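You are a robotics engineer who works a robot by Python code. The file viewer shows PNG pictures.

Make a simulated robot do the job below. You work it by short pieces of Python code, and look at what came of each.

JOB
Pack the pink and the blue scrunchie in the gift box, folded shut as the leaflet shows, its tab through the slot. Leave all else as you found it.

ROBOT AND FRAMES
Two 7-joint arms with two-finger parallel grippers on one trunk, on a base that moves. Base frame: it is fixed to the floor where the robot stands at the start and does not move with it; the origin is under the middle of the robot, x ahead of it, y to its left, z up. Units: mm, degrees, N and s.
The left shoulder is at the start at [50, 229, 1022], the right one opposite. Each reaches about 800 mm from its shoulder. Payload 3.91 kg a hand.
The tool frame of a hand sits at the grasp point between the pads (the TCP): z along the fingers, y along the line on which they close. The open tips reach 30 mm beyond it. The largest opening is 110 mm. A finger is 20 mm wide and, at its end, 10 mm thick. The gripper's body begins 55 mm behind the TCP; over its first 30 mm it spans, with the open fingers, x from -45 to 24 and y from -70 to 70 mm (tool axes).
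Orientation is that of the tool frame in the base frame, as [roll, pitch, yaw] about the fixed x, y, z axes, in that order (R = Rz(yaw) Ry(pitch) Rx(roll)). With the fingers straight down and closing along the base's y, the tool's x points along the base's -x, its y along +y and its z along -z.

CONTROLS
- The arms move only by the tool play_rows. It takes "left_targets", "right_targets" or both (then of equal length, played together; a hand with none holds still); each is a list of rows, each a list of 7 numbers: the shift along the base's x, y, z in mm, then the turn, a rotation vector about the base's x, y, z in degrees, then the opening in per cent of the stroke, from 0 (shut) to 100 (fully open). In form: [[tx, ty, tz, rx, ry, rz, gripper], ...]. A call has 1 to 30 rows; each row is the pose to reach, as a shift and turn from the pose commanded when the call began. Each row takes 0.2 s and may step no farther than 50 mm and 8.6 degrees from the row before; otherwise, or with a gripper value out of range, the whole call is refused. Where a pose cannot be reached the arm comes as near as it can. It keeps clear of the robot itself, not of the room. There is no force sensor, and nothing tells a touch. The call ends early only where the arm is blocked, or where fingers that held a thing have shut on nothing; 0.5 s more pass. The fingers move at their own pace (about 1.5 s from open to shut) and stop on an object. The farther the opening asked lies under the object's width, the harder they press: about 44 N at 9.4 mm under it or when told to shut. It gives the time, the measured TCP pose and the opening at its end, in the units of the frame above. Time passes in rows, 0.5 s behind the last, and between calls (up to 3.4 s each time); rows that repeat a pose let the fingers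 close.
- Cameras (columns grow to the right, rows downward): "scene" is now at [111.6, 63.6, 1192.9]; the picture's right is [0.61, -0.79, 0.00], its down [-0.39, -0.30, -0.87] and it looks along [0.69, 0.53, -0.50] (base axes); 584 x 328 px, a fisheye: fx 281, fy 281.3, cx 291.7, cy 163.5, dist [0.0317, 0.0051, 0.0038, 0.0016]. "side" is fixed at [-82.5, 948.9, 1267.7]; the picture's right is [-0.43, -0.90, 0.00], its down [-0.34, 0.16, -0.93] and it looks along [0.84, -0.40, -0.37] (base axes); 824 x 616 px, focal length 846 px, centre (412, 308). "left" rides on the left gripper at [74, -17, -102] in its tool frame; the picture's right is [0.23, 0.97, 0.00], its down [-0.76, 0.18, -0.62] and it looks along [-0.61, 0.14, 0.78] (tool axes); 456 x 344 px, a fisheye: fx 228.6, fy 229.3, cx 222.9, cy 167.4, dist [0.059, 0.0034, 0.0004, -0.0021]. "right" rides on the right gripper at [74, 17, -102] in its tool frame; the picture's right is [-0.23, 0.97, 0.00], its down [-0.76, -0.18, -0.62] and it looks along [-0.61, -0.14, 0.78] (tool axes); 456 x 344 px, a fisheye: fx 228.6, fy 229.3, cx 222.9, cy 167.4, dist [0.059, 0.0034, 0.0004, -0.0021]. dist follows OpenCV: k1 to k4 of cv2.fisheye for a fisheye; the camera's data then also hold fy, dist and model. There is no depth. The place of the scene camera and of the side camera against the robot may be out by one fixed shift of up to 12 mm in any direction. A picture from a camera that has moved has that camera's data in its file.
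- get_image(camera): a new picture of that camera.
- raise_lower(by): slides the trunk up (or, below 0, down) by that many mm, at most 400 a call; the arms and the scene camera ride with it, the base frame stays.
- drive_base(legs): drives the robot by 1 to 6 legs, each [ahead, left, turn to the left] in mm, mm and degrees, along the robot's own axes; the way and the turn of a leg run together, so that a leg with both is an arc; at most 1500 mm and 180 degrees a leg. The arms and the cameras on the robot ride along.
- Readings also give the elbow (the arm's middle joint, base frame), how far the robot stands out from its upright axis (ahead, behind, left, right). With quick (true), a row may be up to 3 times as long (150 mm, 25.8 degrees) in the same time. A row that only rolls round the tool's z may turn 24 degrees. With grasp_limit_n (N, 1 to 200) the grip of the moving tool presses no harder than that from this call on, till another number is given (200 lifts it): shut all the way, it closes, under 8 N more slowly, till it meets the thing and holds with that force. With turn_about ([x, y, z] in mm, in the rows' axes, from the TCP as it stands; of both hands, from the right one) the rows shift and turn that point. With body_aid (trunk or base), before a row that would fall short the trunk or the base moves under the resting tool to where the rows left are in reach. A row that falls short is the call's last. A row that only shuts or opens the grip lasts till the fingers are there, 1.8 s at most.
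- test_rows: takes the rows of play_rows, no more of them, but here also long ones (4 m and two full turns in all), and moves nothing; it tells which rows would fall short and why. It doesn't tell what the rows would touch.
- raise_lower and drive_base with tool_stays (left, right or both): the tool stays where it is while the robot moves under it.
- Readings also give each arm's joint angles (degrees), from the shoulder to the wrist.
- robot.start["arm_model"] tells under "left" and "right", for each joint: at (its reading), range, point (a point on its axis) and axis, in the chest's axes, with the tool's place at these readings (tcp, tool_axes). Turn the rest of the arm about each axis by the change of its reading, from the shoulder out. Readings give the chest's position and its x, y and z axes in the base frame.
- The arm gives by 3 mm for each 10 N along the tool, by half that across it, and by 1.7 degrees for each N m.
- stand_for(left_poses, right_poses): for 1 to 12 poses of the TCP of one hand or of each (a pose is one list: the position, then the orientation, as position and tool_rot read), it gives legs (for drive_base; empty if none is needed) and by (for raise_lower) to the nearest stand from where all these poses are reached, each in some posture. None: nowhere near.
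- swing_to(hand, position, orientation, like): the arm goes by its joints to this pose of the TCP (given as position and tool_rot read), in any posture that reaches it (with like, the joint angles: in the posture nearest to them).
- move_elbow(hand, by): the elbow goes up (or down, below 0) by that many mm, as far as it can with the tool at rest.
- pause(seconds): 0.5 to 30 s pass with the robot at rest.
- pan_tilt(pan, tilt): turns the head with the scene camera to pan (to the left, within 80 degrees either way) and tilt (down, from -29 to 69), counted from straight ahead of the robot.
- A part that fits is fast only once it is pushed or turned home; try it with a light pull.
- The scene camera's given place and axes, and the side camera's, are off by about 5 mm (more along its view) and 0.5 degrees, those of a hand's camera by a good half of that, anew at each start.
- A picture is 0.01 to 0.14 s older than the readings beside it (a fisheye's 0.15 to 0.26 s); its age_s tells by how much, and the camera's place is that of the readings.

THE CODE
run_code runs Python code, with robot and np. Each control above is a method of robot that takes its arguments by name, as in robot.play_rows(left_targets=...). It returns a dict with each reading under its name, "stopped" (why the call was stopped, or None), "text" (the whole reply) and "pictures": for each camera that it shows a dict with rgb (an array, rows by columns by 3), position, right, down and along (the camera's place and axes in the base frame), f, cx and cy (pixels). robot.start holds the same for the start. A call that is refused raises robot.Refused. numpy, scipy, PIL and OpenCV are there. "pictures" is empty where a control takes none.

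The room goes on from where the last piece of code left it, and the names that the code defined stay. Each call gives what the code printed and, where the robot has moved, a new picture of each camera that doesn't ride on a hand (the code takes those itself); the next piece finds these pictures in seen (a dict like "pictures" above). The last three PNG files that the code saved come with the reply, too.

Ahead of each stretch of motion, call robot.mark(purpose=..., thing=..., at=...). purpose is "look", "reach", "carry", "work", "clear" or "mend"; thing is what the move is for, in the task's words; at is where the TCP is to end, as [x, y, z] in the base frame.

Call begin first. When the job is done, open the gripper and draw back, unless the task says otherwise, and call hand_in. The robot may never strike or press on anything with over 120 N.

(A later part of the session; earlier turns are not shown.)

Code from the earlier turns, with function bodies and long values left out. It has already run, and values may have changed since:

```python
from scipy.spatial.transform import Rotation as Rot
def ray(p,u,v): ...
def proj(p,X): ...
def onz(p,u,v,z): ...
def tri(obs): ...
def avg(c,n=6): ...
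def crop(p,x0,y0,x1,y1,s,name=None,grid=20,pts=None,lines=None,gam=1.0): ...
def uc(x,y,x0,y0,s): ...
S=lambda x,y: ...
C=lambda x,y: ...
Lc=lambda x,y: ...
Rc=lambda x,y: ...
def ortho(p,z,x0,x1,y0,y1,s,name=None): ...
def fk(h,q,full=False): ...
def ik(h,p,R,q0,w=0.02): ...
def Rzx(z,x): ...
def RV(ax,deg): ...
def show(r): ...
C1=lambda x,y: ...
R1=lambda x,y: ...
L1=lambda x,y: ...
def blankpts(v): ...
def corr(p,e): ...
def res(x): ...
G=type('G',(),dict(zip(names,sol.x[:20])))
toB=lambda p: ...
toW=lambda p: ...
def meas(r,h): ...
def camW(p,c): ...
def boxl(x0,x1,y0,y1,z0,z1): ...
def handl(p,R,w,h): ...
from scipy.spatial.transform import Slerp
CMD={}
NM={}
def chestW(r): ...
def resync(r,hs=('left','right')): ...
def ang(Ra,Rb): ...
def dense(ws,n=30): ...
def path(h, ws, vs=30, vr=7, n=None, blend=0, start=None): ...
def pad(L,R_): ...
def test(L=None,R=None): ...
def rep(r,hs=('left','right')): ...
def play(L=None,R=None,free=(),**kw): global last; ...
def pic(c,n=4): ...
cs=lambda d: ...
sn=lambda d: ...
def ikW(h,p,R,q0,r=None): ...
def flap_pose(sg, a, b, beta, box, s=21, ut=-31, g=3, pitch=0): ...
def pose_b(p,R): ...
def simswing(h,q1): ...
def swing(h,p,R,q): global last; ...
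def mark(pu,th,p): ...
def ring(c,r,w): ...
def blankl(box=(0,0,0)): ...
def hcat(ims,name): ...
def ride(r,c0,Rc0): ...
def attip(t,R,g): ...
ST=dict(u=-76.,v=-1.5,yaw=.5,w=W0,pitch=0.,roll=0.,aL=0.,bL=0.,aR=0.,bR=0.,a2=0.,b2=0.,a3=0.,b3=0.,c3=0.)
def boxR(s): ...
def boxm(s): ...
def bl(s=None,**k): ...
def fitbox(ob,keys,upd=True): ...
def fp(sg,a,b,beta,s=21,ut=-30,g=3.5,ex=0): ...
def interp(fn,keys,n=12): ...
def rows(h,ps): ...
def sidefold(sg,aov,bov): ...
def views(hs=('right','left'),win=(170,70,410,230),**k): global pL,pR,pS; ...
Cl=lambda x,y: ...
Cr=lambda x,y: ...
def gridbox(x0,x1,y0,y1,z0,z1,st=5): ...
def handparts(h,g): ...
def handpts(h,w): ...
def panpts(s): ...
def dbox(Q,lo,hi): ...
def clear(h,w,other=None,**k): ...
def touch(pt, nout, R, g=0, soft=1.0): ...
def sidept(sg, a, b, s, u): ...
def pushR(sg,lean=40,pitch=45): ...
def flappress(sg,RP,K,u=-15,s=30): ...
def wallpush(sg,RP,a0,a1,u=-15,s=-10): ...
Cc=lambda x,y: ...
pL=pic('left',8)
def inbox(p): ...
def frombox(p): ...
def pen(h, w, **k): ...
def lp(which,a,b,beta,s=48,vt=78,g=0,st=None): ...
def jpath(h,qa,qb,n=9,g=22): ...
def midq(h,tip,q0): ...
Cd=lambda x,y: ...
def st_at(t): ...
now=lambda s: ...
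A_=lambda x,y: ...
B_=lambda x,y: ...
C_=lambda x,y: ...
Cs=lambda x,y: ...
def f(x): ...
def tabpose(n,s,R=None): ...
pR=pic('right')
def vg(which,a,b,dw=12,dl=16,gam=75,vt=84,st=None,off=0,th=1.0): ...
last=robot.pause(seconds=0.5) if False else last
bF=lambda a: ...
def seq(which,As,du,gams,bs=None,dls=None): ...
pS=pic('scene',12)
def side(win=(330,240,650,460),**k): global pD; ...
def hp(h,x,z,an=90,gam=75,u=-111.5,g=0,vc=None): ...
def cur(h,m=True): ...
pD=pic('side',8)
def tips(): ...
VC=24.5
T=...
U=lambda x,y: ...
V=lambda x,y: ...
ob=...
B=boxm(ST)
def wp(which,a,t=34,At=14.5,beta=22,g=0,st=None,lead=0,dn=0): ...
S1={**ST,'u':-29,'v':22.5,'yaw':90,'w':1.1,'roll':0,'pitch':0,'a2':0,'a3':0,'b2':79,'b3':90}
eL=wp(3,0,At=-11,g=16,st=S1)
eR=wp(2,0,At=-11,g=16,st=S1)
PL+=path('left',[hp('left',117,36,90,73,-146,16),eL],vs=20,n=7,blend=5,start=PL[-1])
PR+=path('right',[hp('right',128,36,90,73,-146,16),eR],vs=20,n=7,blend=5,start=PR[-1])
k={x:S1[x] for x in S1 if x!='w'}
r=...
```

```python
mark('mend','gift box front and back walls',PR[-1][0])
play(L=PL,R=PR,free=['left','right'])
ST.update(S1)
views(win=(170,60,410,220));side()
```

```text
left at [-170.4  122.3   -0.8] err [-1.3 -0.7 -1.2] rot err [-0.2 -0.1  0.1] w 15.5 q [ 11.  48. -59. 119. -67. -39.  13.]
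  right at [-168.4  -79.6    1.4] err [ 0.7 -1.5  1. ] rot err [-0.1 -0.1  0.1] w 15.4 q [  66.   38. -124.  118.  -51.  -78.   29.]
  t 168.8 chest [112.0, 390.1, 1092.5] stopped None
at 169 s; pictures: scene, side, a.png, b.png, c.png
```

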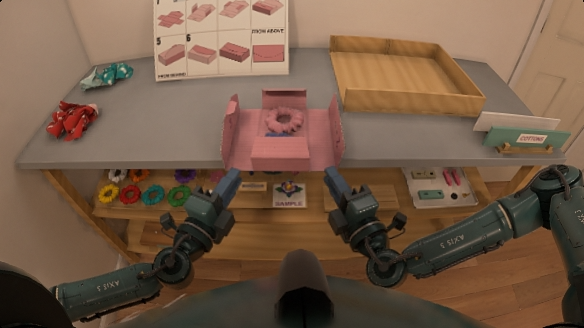

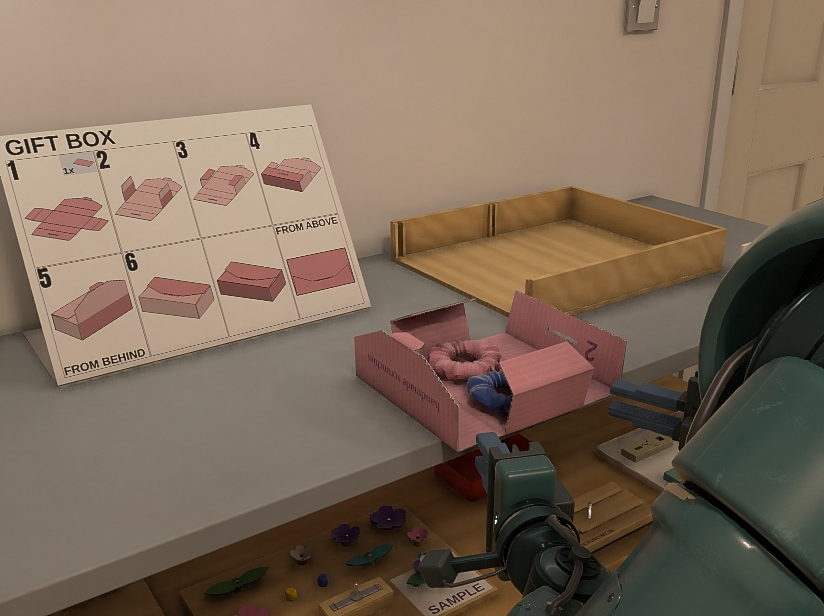

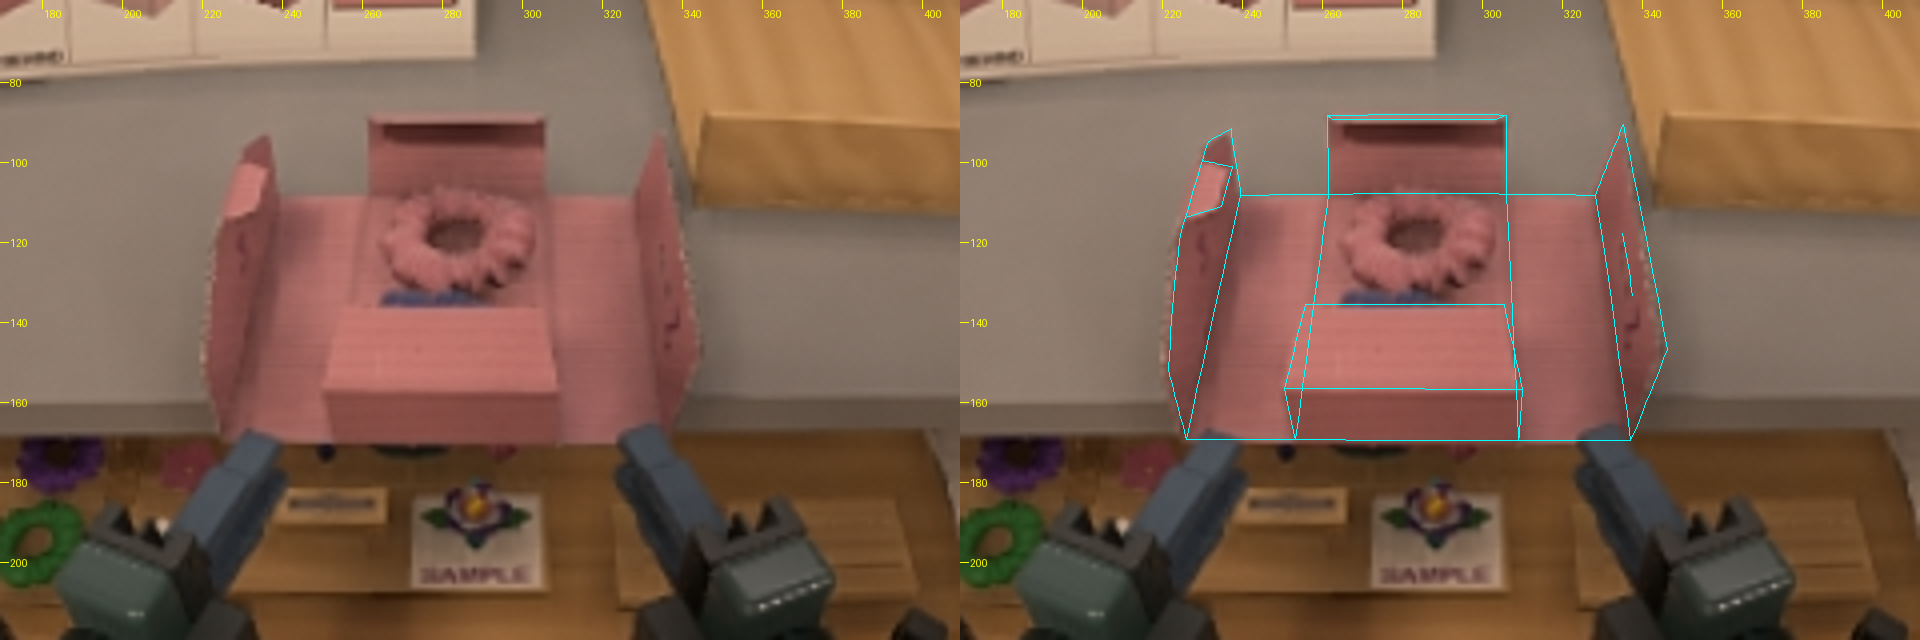

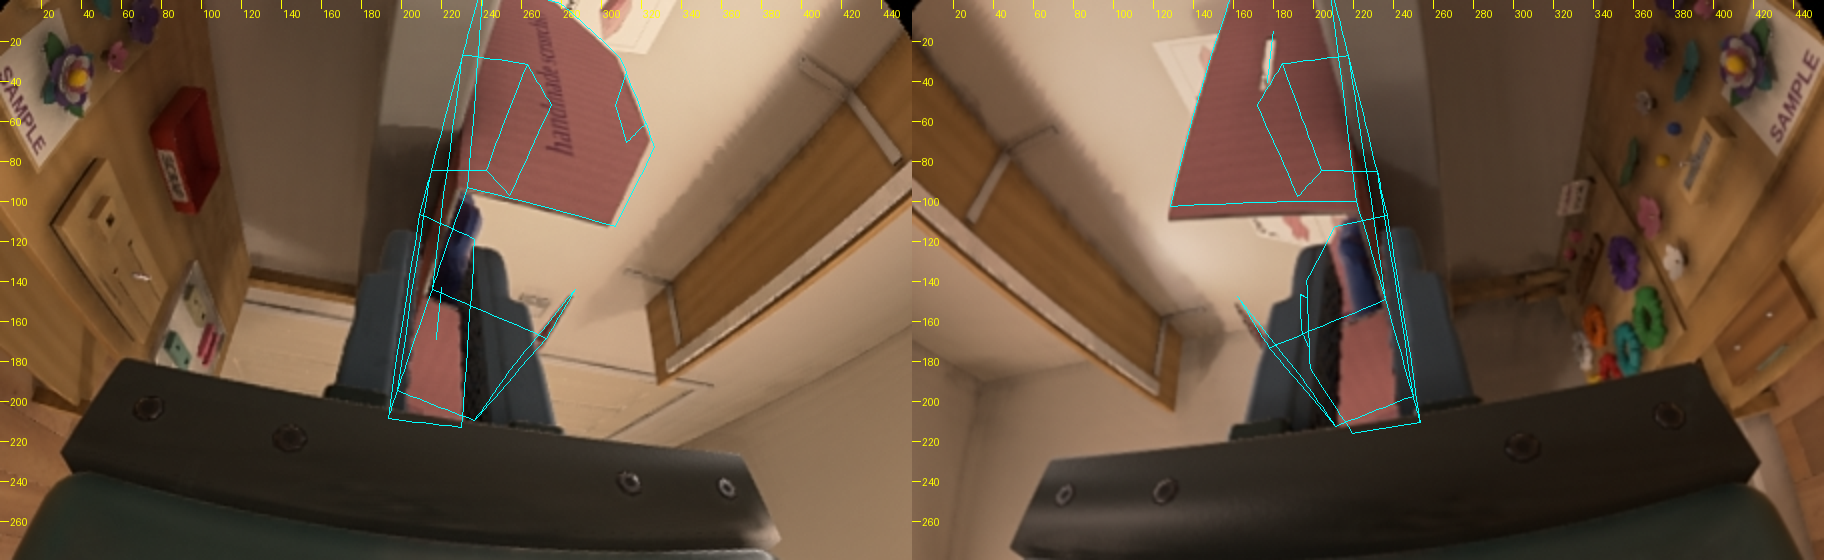

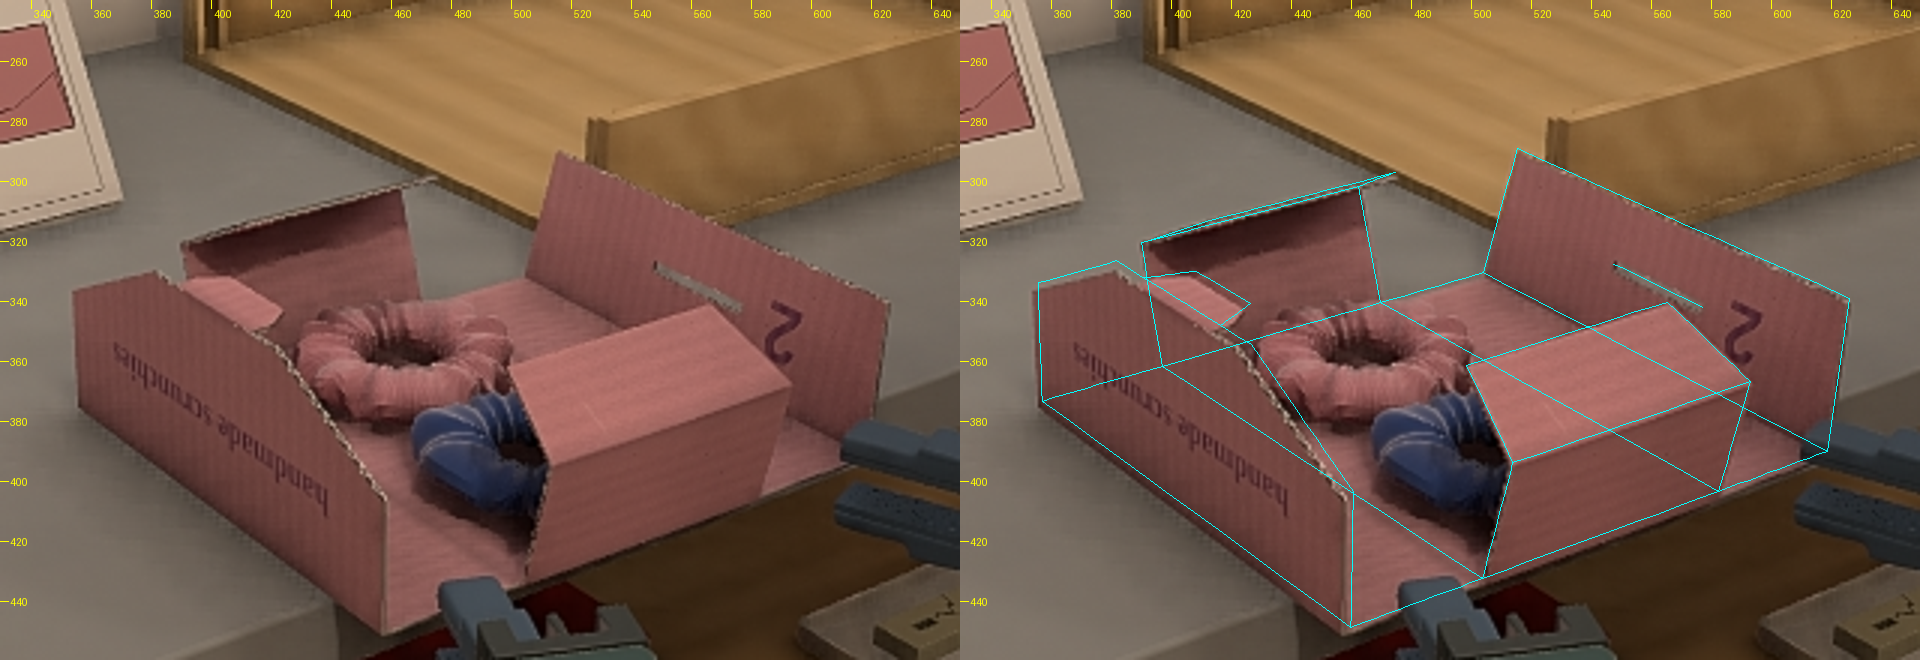

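```python
S1.update(u=-30,v=23.4,w=1.3);ST.update(S1)
def both(f): return f(3),f(2)
PL,PR=both(lambda w:[wp(w,0,At=At,g=g,st=S1) for At,g in[(-5,16),(5,16),(12,14),(14.5,6),(14.5,0),(14.5,0)]]+[wp(w,a,st={**S1,'w':S1['w']+min(1.5,a/5)},lead=ld) for a,ld in[(2,1.5),(7,3),(14,3),(21.5,3),(29,3),(36,3),(42,3),(45,3)]])
r=robot.test_rows(left_targets=rows('left',PL),right_targets=rows('right',PR));assert 'every row is in reach' in r['text']
mark('work','gift box front and back walls',PR[-1][0])
play(L=PL,R=PR)
ST.update(a2=45,a3=45,w=2)
views(win=(170,60,410,220));side()
```

```text
left at [-147.   109.8   34.6] err [-2.5 -1.  -0.1] rot err [-0.5  0.1 -0.1] w 0.5 q [ 37.  48. -74. 128. -23. -61. -56.]
  right at [-143.7  -65.3   34.2] err [ 0.8 -1.3 -0.5] rot err [-0.1  0.   0.2] w 0.9 q [  86.   29. -126.  124.  -14.  -81.  -19.]
  t 172.3 chest [111.2, 389.6, 1092.4] stopped None
at 172 s; pictures: scene, side, a.png, b.png, c.png
```

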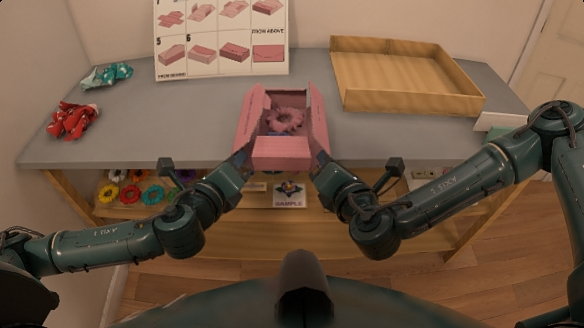

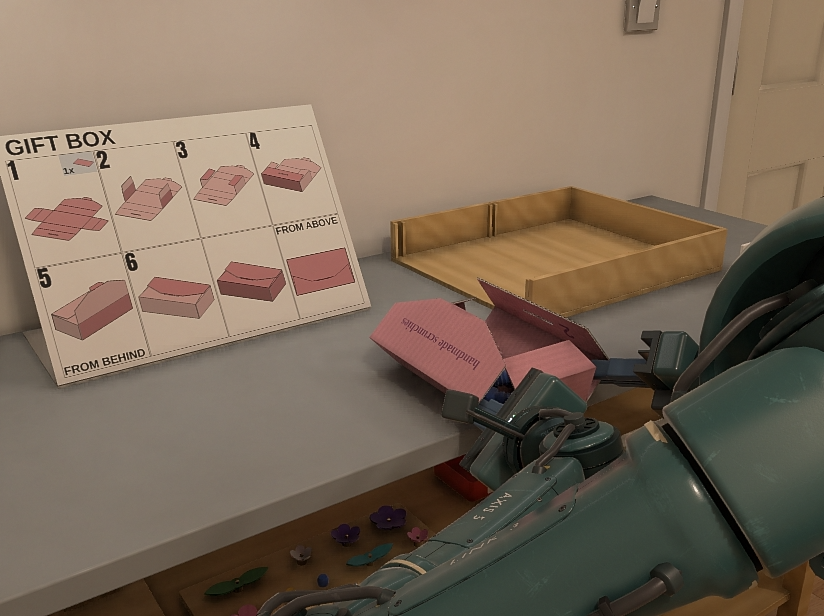

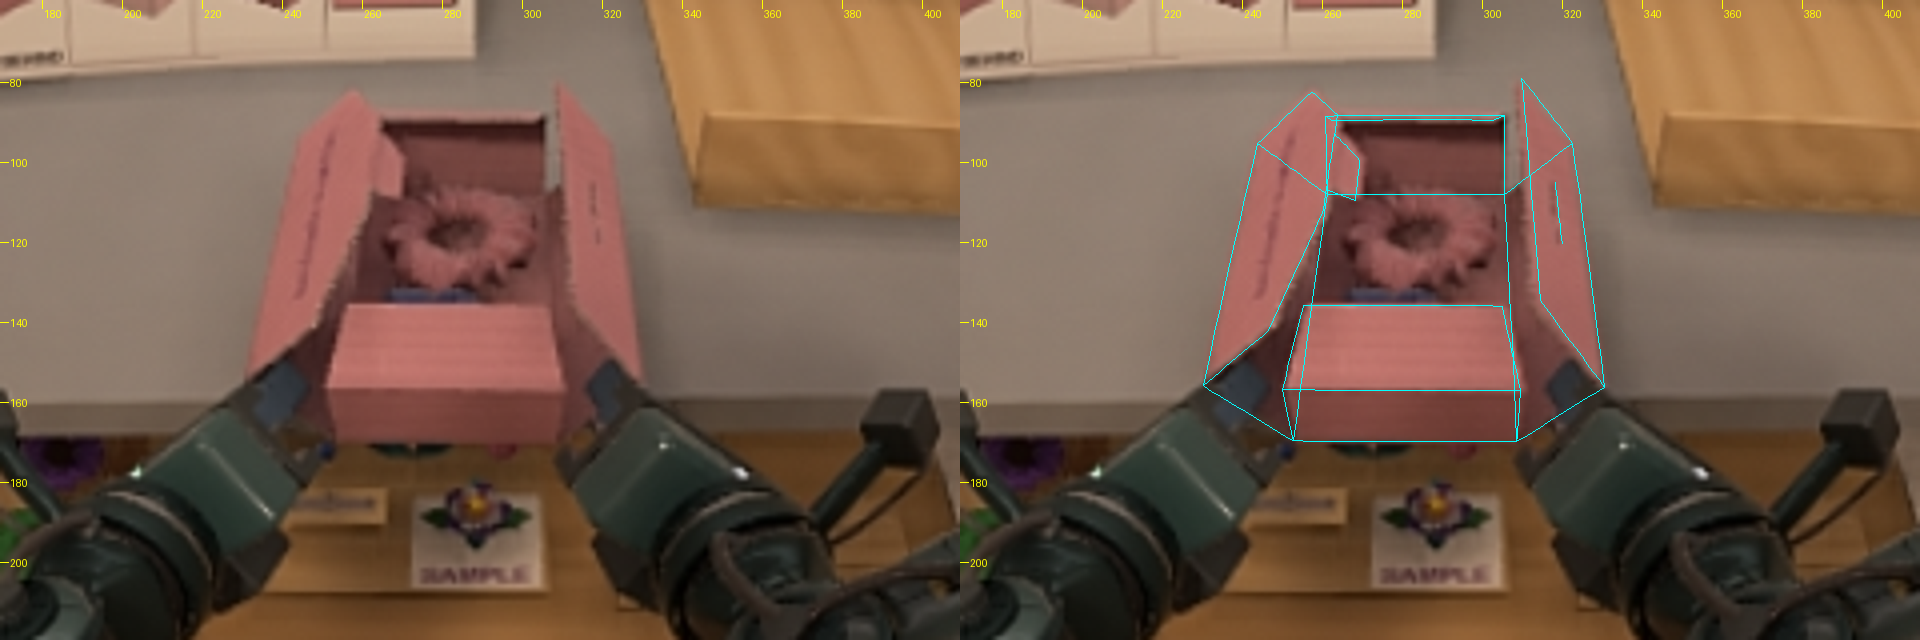

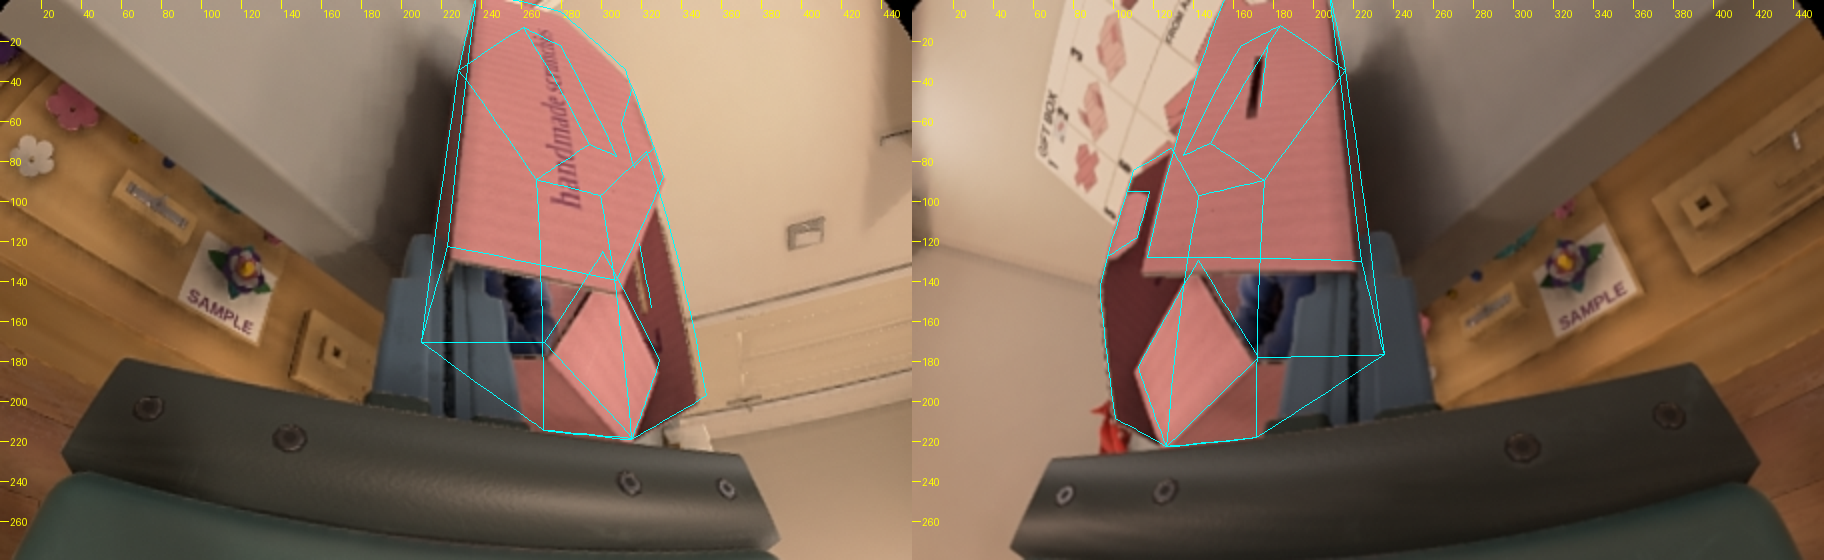

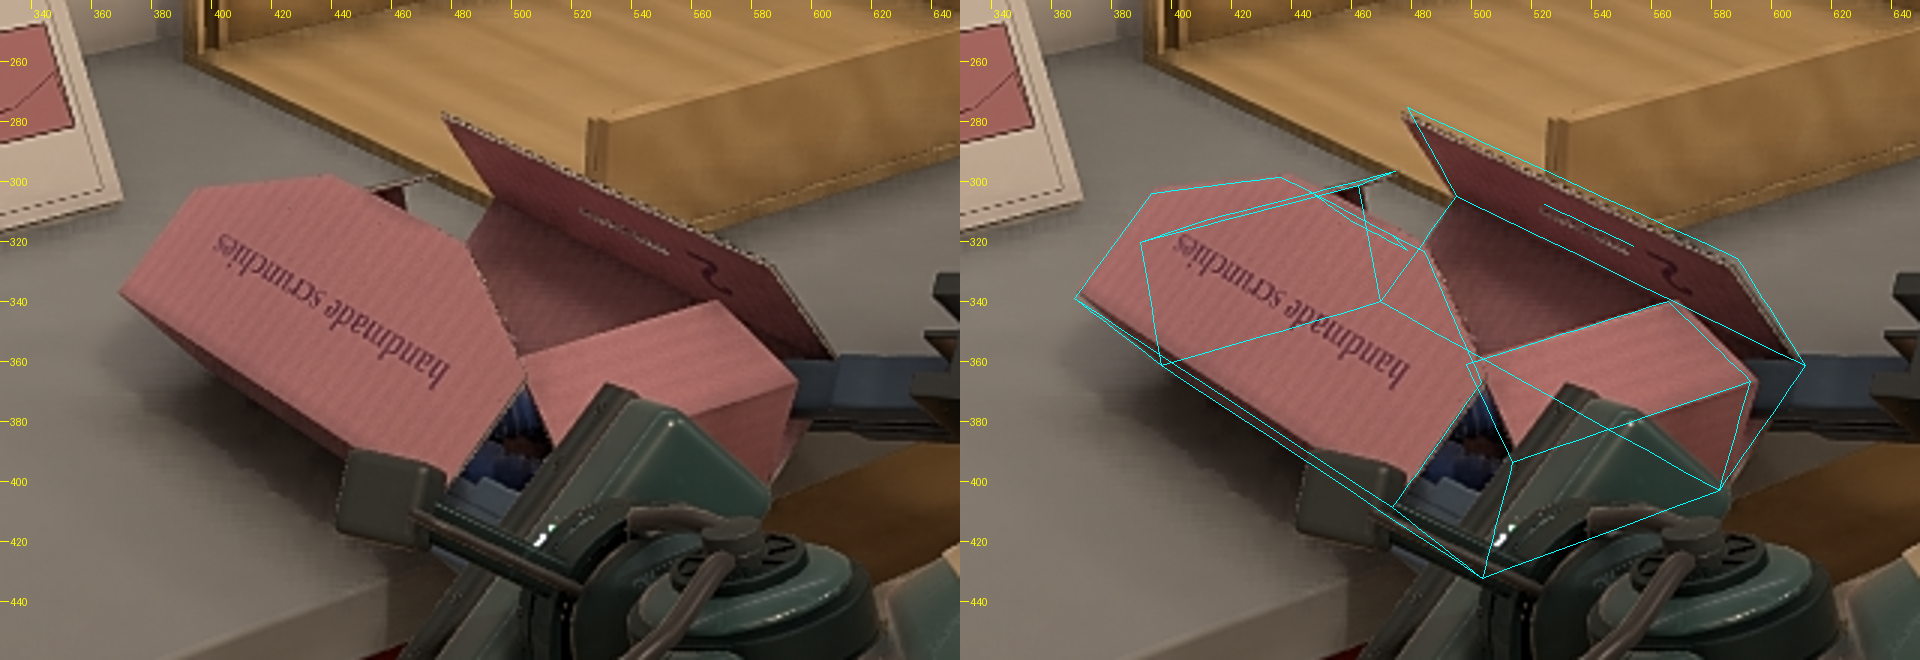

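```python
U=lambda x,y:uc(x,y,330,240,3)
ob=[(pD,k,U(*xy)) for k,xy in dict(f3R=(196,190),c3R=(121,293),g3R=(332,177),f3L=(527,377),f2R=(442,116),f2L=(772,266),c2L=(836,360),c2R=(494,198),LwF=(797,382),L1F=(715,301),slotR=(580,210),slotL=(668,253),R1F=(438,175)).items()]
V=lambda x,y:uc(x,y,170,60,4)
ob+=[(pS,k,V(*xy)) for k,xy in dict(c3R=(298,140),c2R=(610,143),f3R=(356,92),f2R=(558,83),f3L=(317,326),f2L=(577,307),baseFL=(560,442),baseBL=(335,442),LwF=(566,389),LwB=(327,388),L1F=(548,306),L1B=(348,305)).items()]
fitbox(ob,['u','v','w','yaw','a2','a3','b2','b3','roll','pitch'])
for h,w in(('left',3),('right',2)):
    p,R=meas(last,h);t=boxR(ST).T@(p+30*R[:,2]-[ST['u'],ST['v'],ST['w']]);d=np.array([abs(t[0])-G.a,t[2]]);print(h,t,np.linalg.norm(d),np.degrees(np.arctan2(d[1],d[0])))
```

```text
{'u': -29.6, 'v': 22.4, 'w': 1.6, 'yaw': 90.2, 'a2': 48.3, 'a3': 44.9, 'b2': 80.3, 'b3': 90.9, 'roll': 0.2, 'pitch': -1.6} res [0.4, 0.5, -1.0, 0.2, -0.7, -0.5, 0.9, -0.3, -0.7, -0.2, -0.6, -0.5, 2.6, 1.9, 0.0, 0.1, -0.9, 0.1, -0.8, 0.4, -0.1, -0.3, 0.4, -0.8, 0.2, -0.2, 0.6, 0.3, 0.3, 0.2, 0.3, -0.2, -0.5, -0.3, -0.1, 0.6, -0.7, -1.1, -0.2, 0.3, 0.3, -0.8, 0.0, 0.7, 0.2, -0.2, 0.1, 0.3, 0.4, -0.4]
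left [80.7 89.5 22.2] 33.65338706567481 41.20510024496986
right [-79.2  86.7  26. ] 35.29987737579709 47.523794651637225
at 172 s; pictures: none, as the robot has not moved
```

```python
Sh={**S1,'w':S1['w']+1.5}
def pre(w):
    b=79 if w==2 else 90
    P=[wp(w,a,st=Sh,lead=ld) for a,ld in[(49,3),(56,3),(63,2.5),(68.5,2),(71,2),(69,1),(62,0),(54,0),(46,0),(38,0),(31,0)]]
    P+=[wp(w,26,st=S1),wp(w,24,st=S1,g=14),wp(w,24,st=S1,g=19,At=13.5),wp(w,24,st=S1,g=19,At=5),wp(w,24,st=S1,g=19,At=-7)]
    e1=vg(w,25,b,6,6,66,116,st=S1,off=13);e2=vg(w,25,b,6,6,64,84,st=S1,off=9);e1[2]=12;e2[2]=8.5
    P+=path(None,[wp(w,24,t=40,st=S1,g=19,At=-14,lead=-12),e1,e2],n=8,vs=20,blend=3,start=P[-1])
    return P
PL,PR=both(pre)
k={**{x:S1[x] for x in S1 if x!='w'},'a2':25,'a3':25}
for l,r in zip(PL[11:],PR[11:]): print(l[0],clear('left',l,other=r,**k).split('; tray')[0],'|',r[0],clear('right',r,other=l,**k).split('; tray')[0])
print(max(ang(a[1],b[1]) for a,b in zip(PR,PR[1:])),max(ang(a[1],b[1]) for a,b in zip(PL,PL[1:])))
r=robot.test_rows(left_targets=rows('left',PL),right_targets=rows('right',PR));print(r['text'])
```

```text
[-144.6  119.7   20.5] fing-w3 0; body-l3 63; wrist-l3 114; cam-l3 123; table 18 | [-144.6  -72.9   20.5] fing-w2 0; body-l2 63; wrist-l2 115; cam-l2 123; table 18
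[-144.6  120.4   19. ] fing-l3 5; body-l3 63; wrist-l3 115; cam-l3 123; table 14 | [-144.6  -73.6   19. ] fing-w2 5; body-l2 63; wrist-l2 115; cam-l2 123; table 14
[-145.6  120.4   19. ] fing-l3 5; body-l3 64; wrist-l3 115; cam-l3 123; table 15 | [-145.6  -73.6   19. ] fing-l2 7; body-l2 64; wrist-l2 116; cam-l2 123; table 15
[-154.1  120.4   19. ] fing-w3 8; body-l3 72; wrist-l3 123; cam-l3 128; table 24 | [-154.1  -73.6   19. ] fing-w2 8; body-l2 72; wrist-l2 124; cam-l2 128; table 24
[-166.1  120.4   19. ] fing-w3 8; body-l3 83; wrist-l3 134; cam-l3 135; table 36 | [-166.1  -73.6   19. ] fing-w2 8; body-l2 83; wrist-l2 135; cam-l2 135; table 36
[-168.2  122.3   19.1] fing-w3 9; body-l3 86; wrist-l3 138; cam-l3 138; table 38 | [-168.4  -75.6   19.1] fing-w2 9; body-l2 86; wrist-l2 138; cam-l2 139; table 38
[-172.6  126.3   19.2] fing-l3 10; body-l3 92; wrist-l3 144; cam-l3 145; table 42 | [-172.9  -80.3   19.1] fing-w2 11; body-l2 92; wrist-l2 144; cam-l2 146; table 42
[-172.3  133.9   18.1] fing-l3 10; body-l3 94; wrist-l3 147; cam-l3 151; table 42 | [-172.2  -87.5   17.3] fing-l2 10; body-l2 95; wrist-l2 147; cam-l2 152; table 42
[-171.4  141.9   16.9] fing-l3 12; body-l3 97; wrist-l3 151; cam-l3 158; table 41 | [-171.4  -94.8   15.5] fing-l2 12; body-l2 97; wrist-l2 151; cam-l2 158; table 41
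[-170.5  149.8   15.8] fing-l3 15; body-l3 100; wrist-l3 153; cam-l3 164; table 40 | [-170.5 -102.1   13.7] fing-l2 15; body-l2 100; wrist-l2 153; cam-l2 164; table 40
[-168.9  157.4   14.7] fing-l3 18; body-l3 102; wrist-l3 154; cam-l3 169; table 38 | [-169.6 -109.4   11.9] fing-l2 18; body-l2 102; wrist-l2 155; cam-l2 169; table 39
[-147.2  155.9   15.3] fing-l3 8; body-l3 82; wrist-l3 134; cam-l3 157; table 17 | [-148.2 -108.6   12.6] fing-l2 8; body-l2 83; wrist-l2 135; cam-l2 158; table 18
[-136.8  154.9   15.6] fing-l3 7; body-l3 72; wrist-l3 124; cam-l3 152; table 7 | [-136.8 -107.6   13. ] fing-w2 7; body-l2 72; wrist-l2 124; cam-l2 152; table 7
8.93723283688968 8.130595204333918
every row is in reach
at 172 s; pictures: scene, side
```

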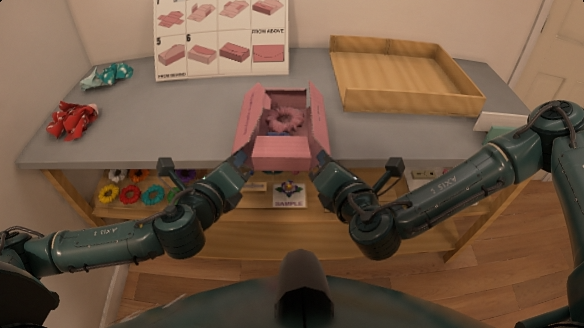

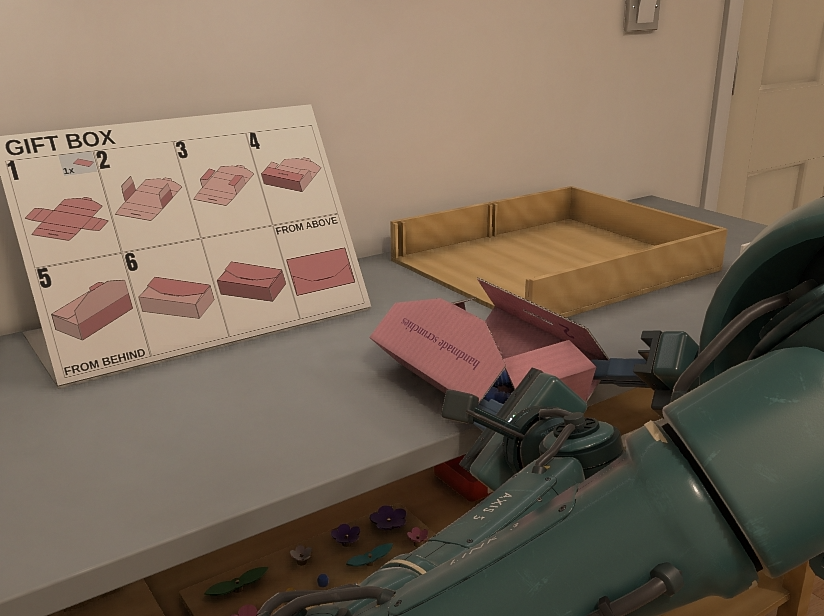

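```python
def pre(w):
    b=79 if w==2 else 90
    P=[wp(w,a,st=Sh,lead=ld) for a,ld in[(49,3),(56,3),(63,2.5),(69,2),(72,2),(70,1),(63,0),(55,0),(47,0),(39.5,0),(33,0)]]
    P+=[wp(w,28,st=S1,g=6),wp(w,25.5,st=S1,g=19),wp(w,25,st=S1,g=19,At=13.5),wp(w,25,st=S1,g=19,At=5),wp(w,25,st=S1,g=19,At=-7)]
    e1=vg(w,25,b,6,6,66,116,st=S1,off=13);e2=vg(w,25,b,6,6,64,84,st=S1,off=9);e1[2]=12;e2[2]=8.5
    m=wp(w,25,t=40,st=S1,g=19,At=-14,lead=-8);P.append(m)
    sl=Slerp([0,1],Rot.from_matrix([m[1],e1[1]]))
    P+=[[m[0]+(e1[0]-m[0])*t,sl(t).as_matrix(),19-7*t] for t in(.2,.4,.6,.8,.97)]
    P+=[[e1[0]+(e2[0]-e1[0])*t,e2[1],8.5] for t in(.35,.8,1)]
    return P
PL,PR=both(pre)
print(max(ang(a[1],b[1]) for a,b in zip(PR,PR[1:])),max(ang(a[1],b[1]) for a,b in zip(PL,PL[1:])))
r=robot.test_rows(left_targets=rows('left',PL),right_targets=rows('right',PR));assert 'every row is in reach' in r['text'],r['text']
mark('work','gift box front and back walls',PR[-1][0])
play(L=PL,R=PR,free=['left','right'])
ST.update(S1);ST.update(a2=25,a3=25,w=.8)
views(win=(170,60,410,220));side()
```

```text
8.508971470380276 7.999999999999998
  left at [-136.5  155.3   18.6] err [0.3 0.3 2.9] rot err [-0.1  0.   0.2] w 7.7 q [ 12.  50. -54. 112. -87. -34.  55.]
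  right at [-135.8 -108.7   15.4] err [ 1.  -1.1  2.3] rot err [ 0.1  0.2 -0.1] w 8.5 q [  64.   42. -120.  110.  -66.  -74.   63.]
  t 177.8 chest [111.1, 389.6, 1092.2] stopped None
at 178 s; pictures: scene, side, a.png, b.png, c.png
```

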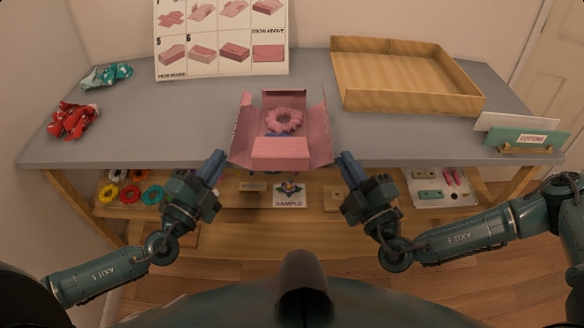

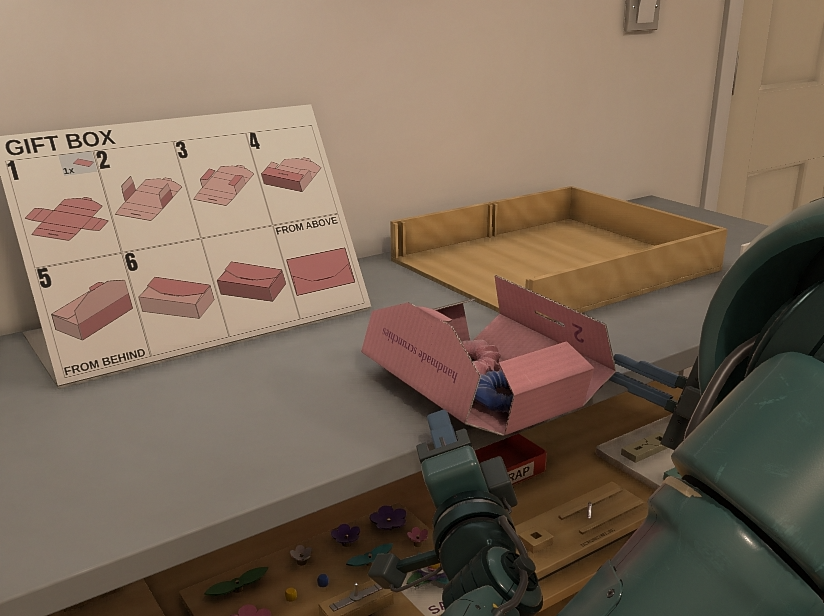

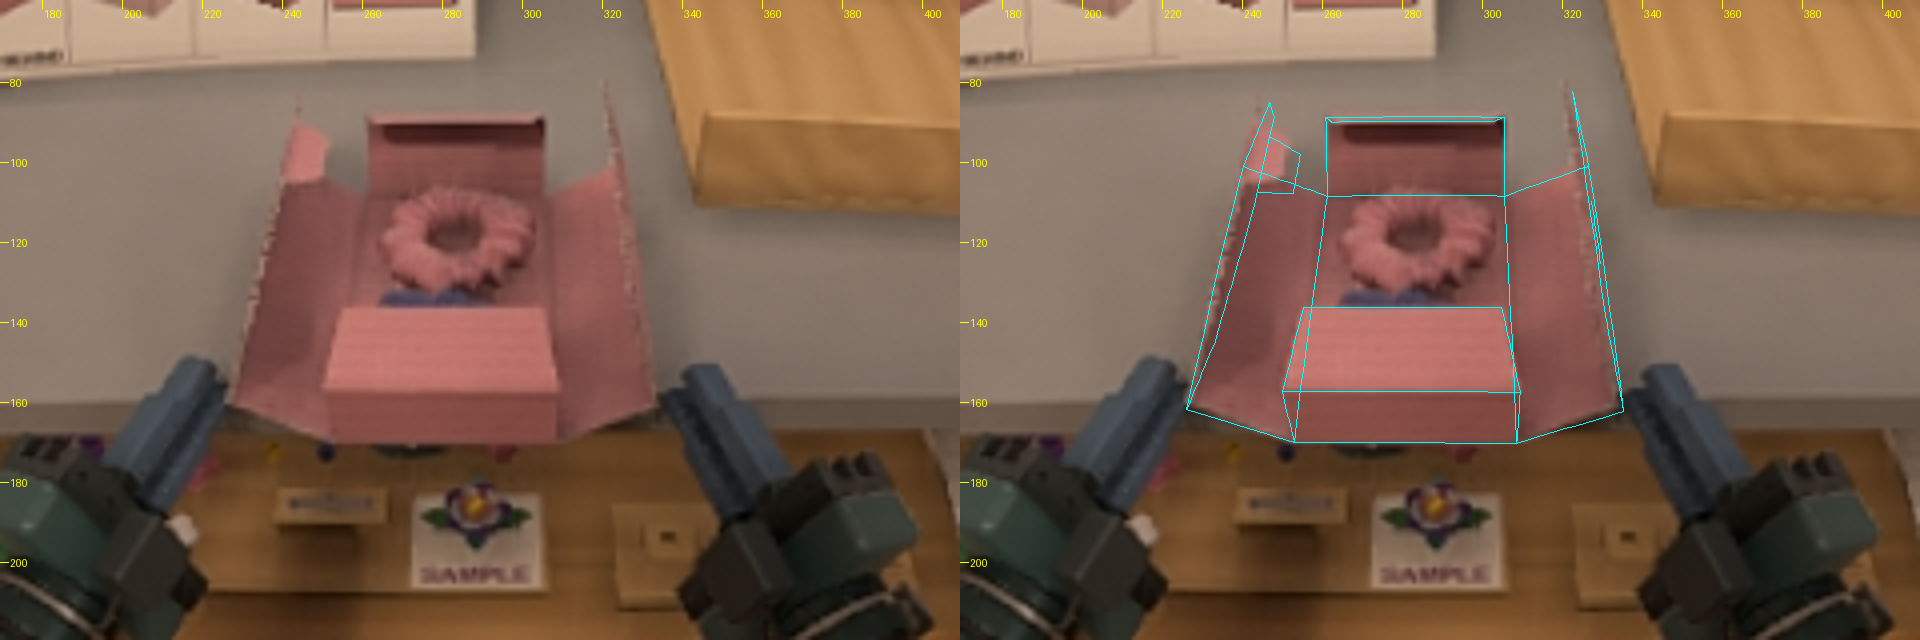

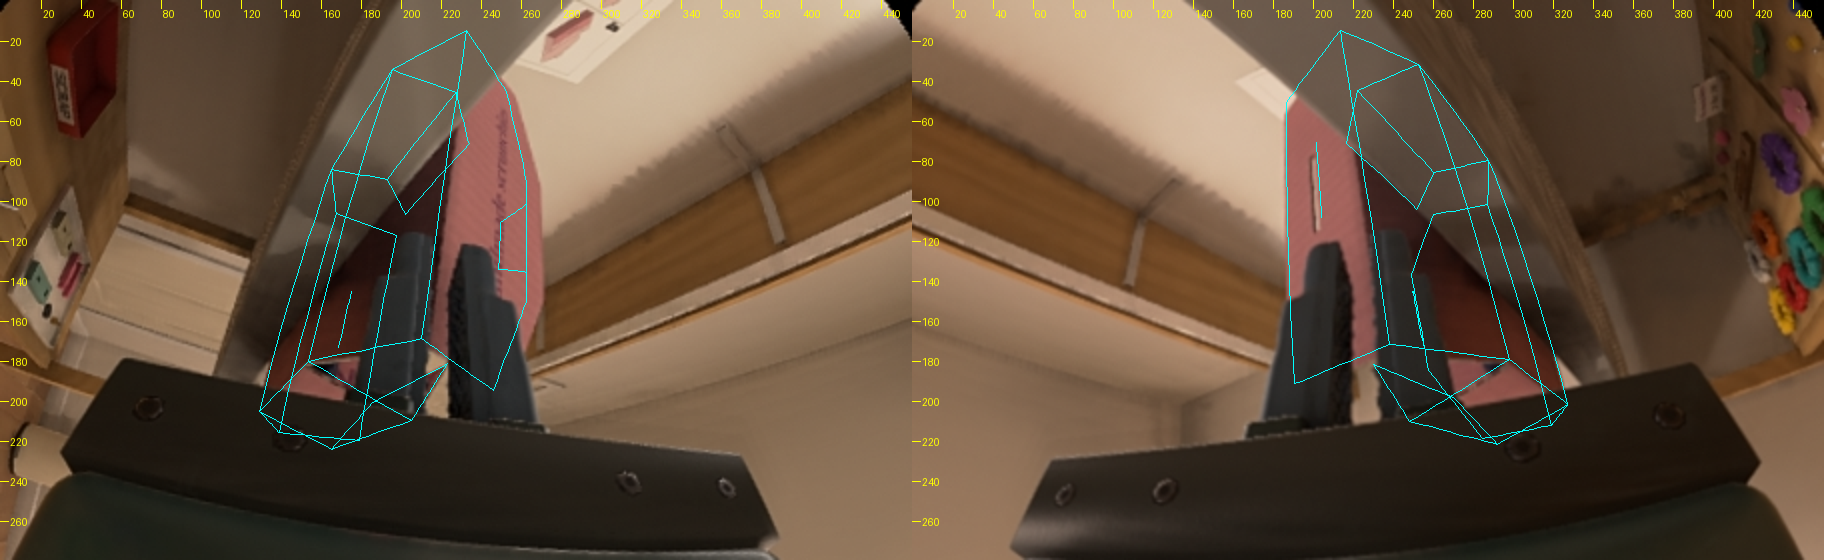

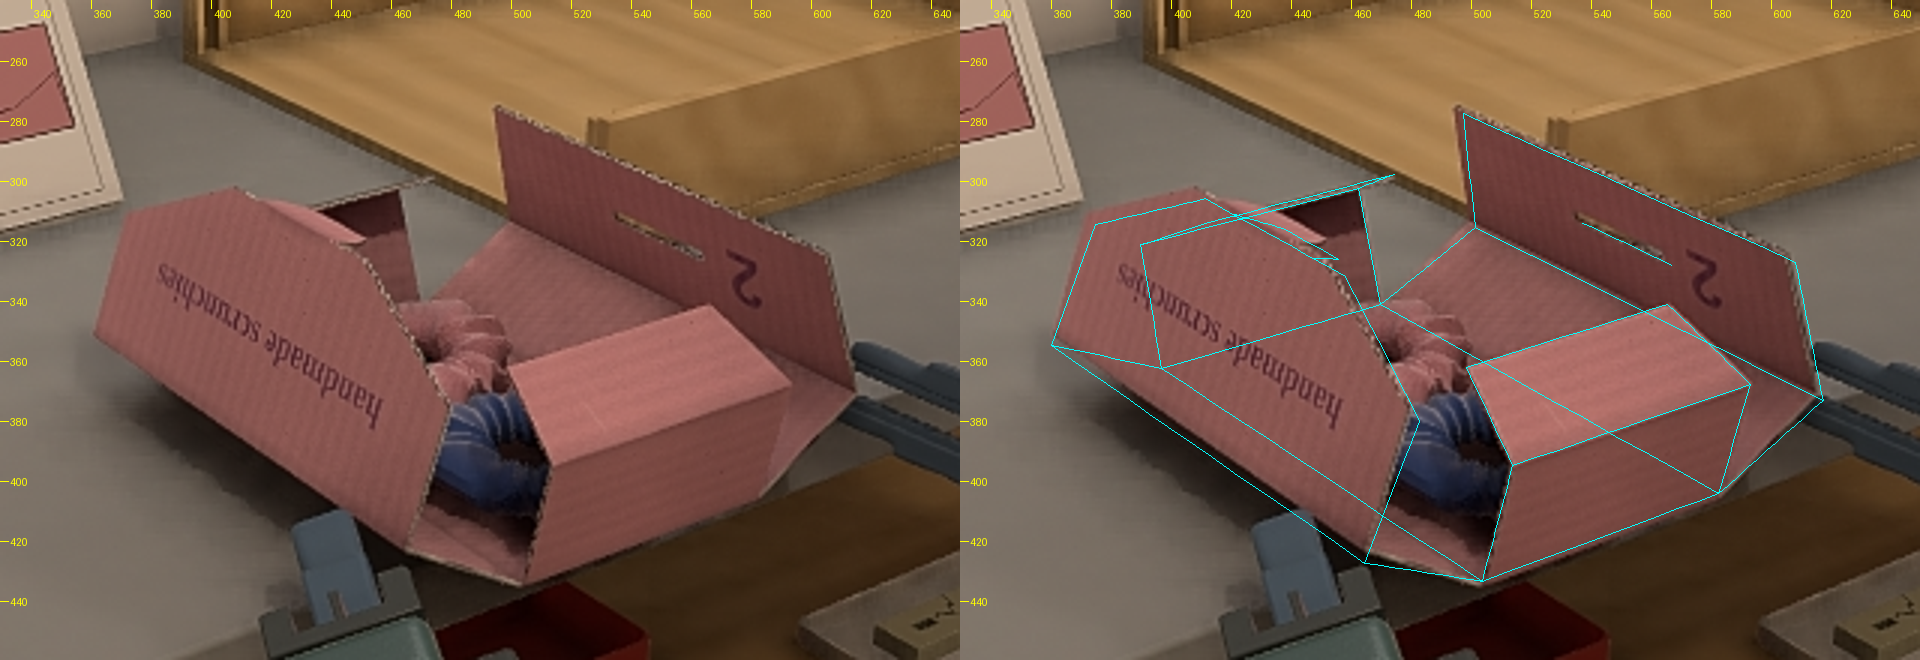

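```python
U=lambda x,y:uc(x,y,330,240,3)
ob=[(pD,k,U(*xy)) for k,xy in dict(f3R=(128,214),c3R=(96,333),g3R=(238,188),f3L=(450,407),c3L=(408,548),baseBL=(524,581),f2R=(495,107),f2L=(826,255),c2L=(855,391),c2R=(509,223),LwF=(791,384),LwB=(553,465),L1F=(708,305),L1B=(507,367),baseFL=(762,493),slotR=(614,215),slotL=(703,257),R1F=(437,178)).items()]
V=lambda x,y:uc(x,y,170,60,4)
ob+=[(pS,k,V(*xy)) for k,xy in dict(c3L=(229,404),c2L=(658,406),f2R=(604,83),baseFL=(556,442),baseBL=(332,442),LwF=(560,391),LwB=(323,390),L1F=(543,308),L1B=(343,308),tipR=(330,143),tipL=(324,180)).items()]
fitbox(ob,['u','v','w','yaw','a2','a3','b2','b3','c3'])
tips()
B=boxm(ST)
for k in ['c2L','c3L']: print(k,boxR(ST).T@(B[k]-[ST['u'],ST['v'],ST['w']]),B[k])
print(NM,[CMD[h][0]-meas(last,h)[0] for h in CMD])
def fing(h,pose=None):
    p,R=pose[:2] if pose else meas(last,h);g=pose[2] if pose else last[h+'_width']
    return [[p+R@np.array(q) for q in[(10,s*g/2,-20),(10,s*g/2,30),(-10,s*g/2,30),(-10,s*g/2,-20)]] for s in(-1,1)]
hcat([crop(pL,170,90,280,200,8,lines=bl()+fing('left')),crop(pR,170,90,280,200,8,lines=bl()+fing('right'))],'a.png')
hcat([crop(pD,330,250,650,450,3,lines=bl()+fing('left')+fing('right')),crop(pS,190,75,370,195,5,lines=bl()+fing('left')+fing('right'))],'b.png')
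```

```text
{'u': -29.6, 'v': 23.3, 'w': 0.5, 'yaw': 90.0, 'a2': 30.8, 'a3': 29.5, 'b2': 75.8, 'b3': 80.2, 'c3': 88.4} res [0.7, -0.5, -0.2, 0.7, -1.1, -1.0, 1.3, 0.2, 0.3, 1.0, -0.8, 0.2, -0.5, 0.1, -0.0, -0.0, 1.2, -0.2, 0.6, -1.5, -0.4, 0.2, -0.3, 0.4, -0.2, -0.1, -0.4, 0.3, -1.3, 0.4, 0.5, 0.1, 0.6, 0.0, -0.7, -1.1, 0.2, 0.0, 0.4, -0.4, 0.1, 0.6, 0.2, 0.3, 0.6, 0.0, 0.1, 0.3, -0.0, 0.3, -0.2, -0.1, 0.1, -0.1, 0.3, -0.3, -0.2, 0.3]
left [array([110.3,  84. ,  21.9]), array([112.9,  84.1,  29.2])]
right [array([-114.4,   83.2,   28. ]), array([-110.7,   83.2,   20.4])]
c2L [-103.4  101.3   28.6] [-131.   -80.    29.1]
c3L [104.  101.3  27.6] [-130.8  127.3   28. ]
{'left': 14, 'right': 17} [array([-0.3, -0.3, -2.4]), array([-0.8,  1. , -1.9])]
at 178 s; pictures: a.png, b.png
```

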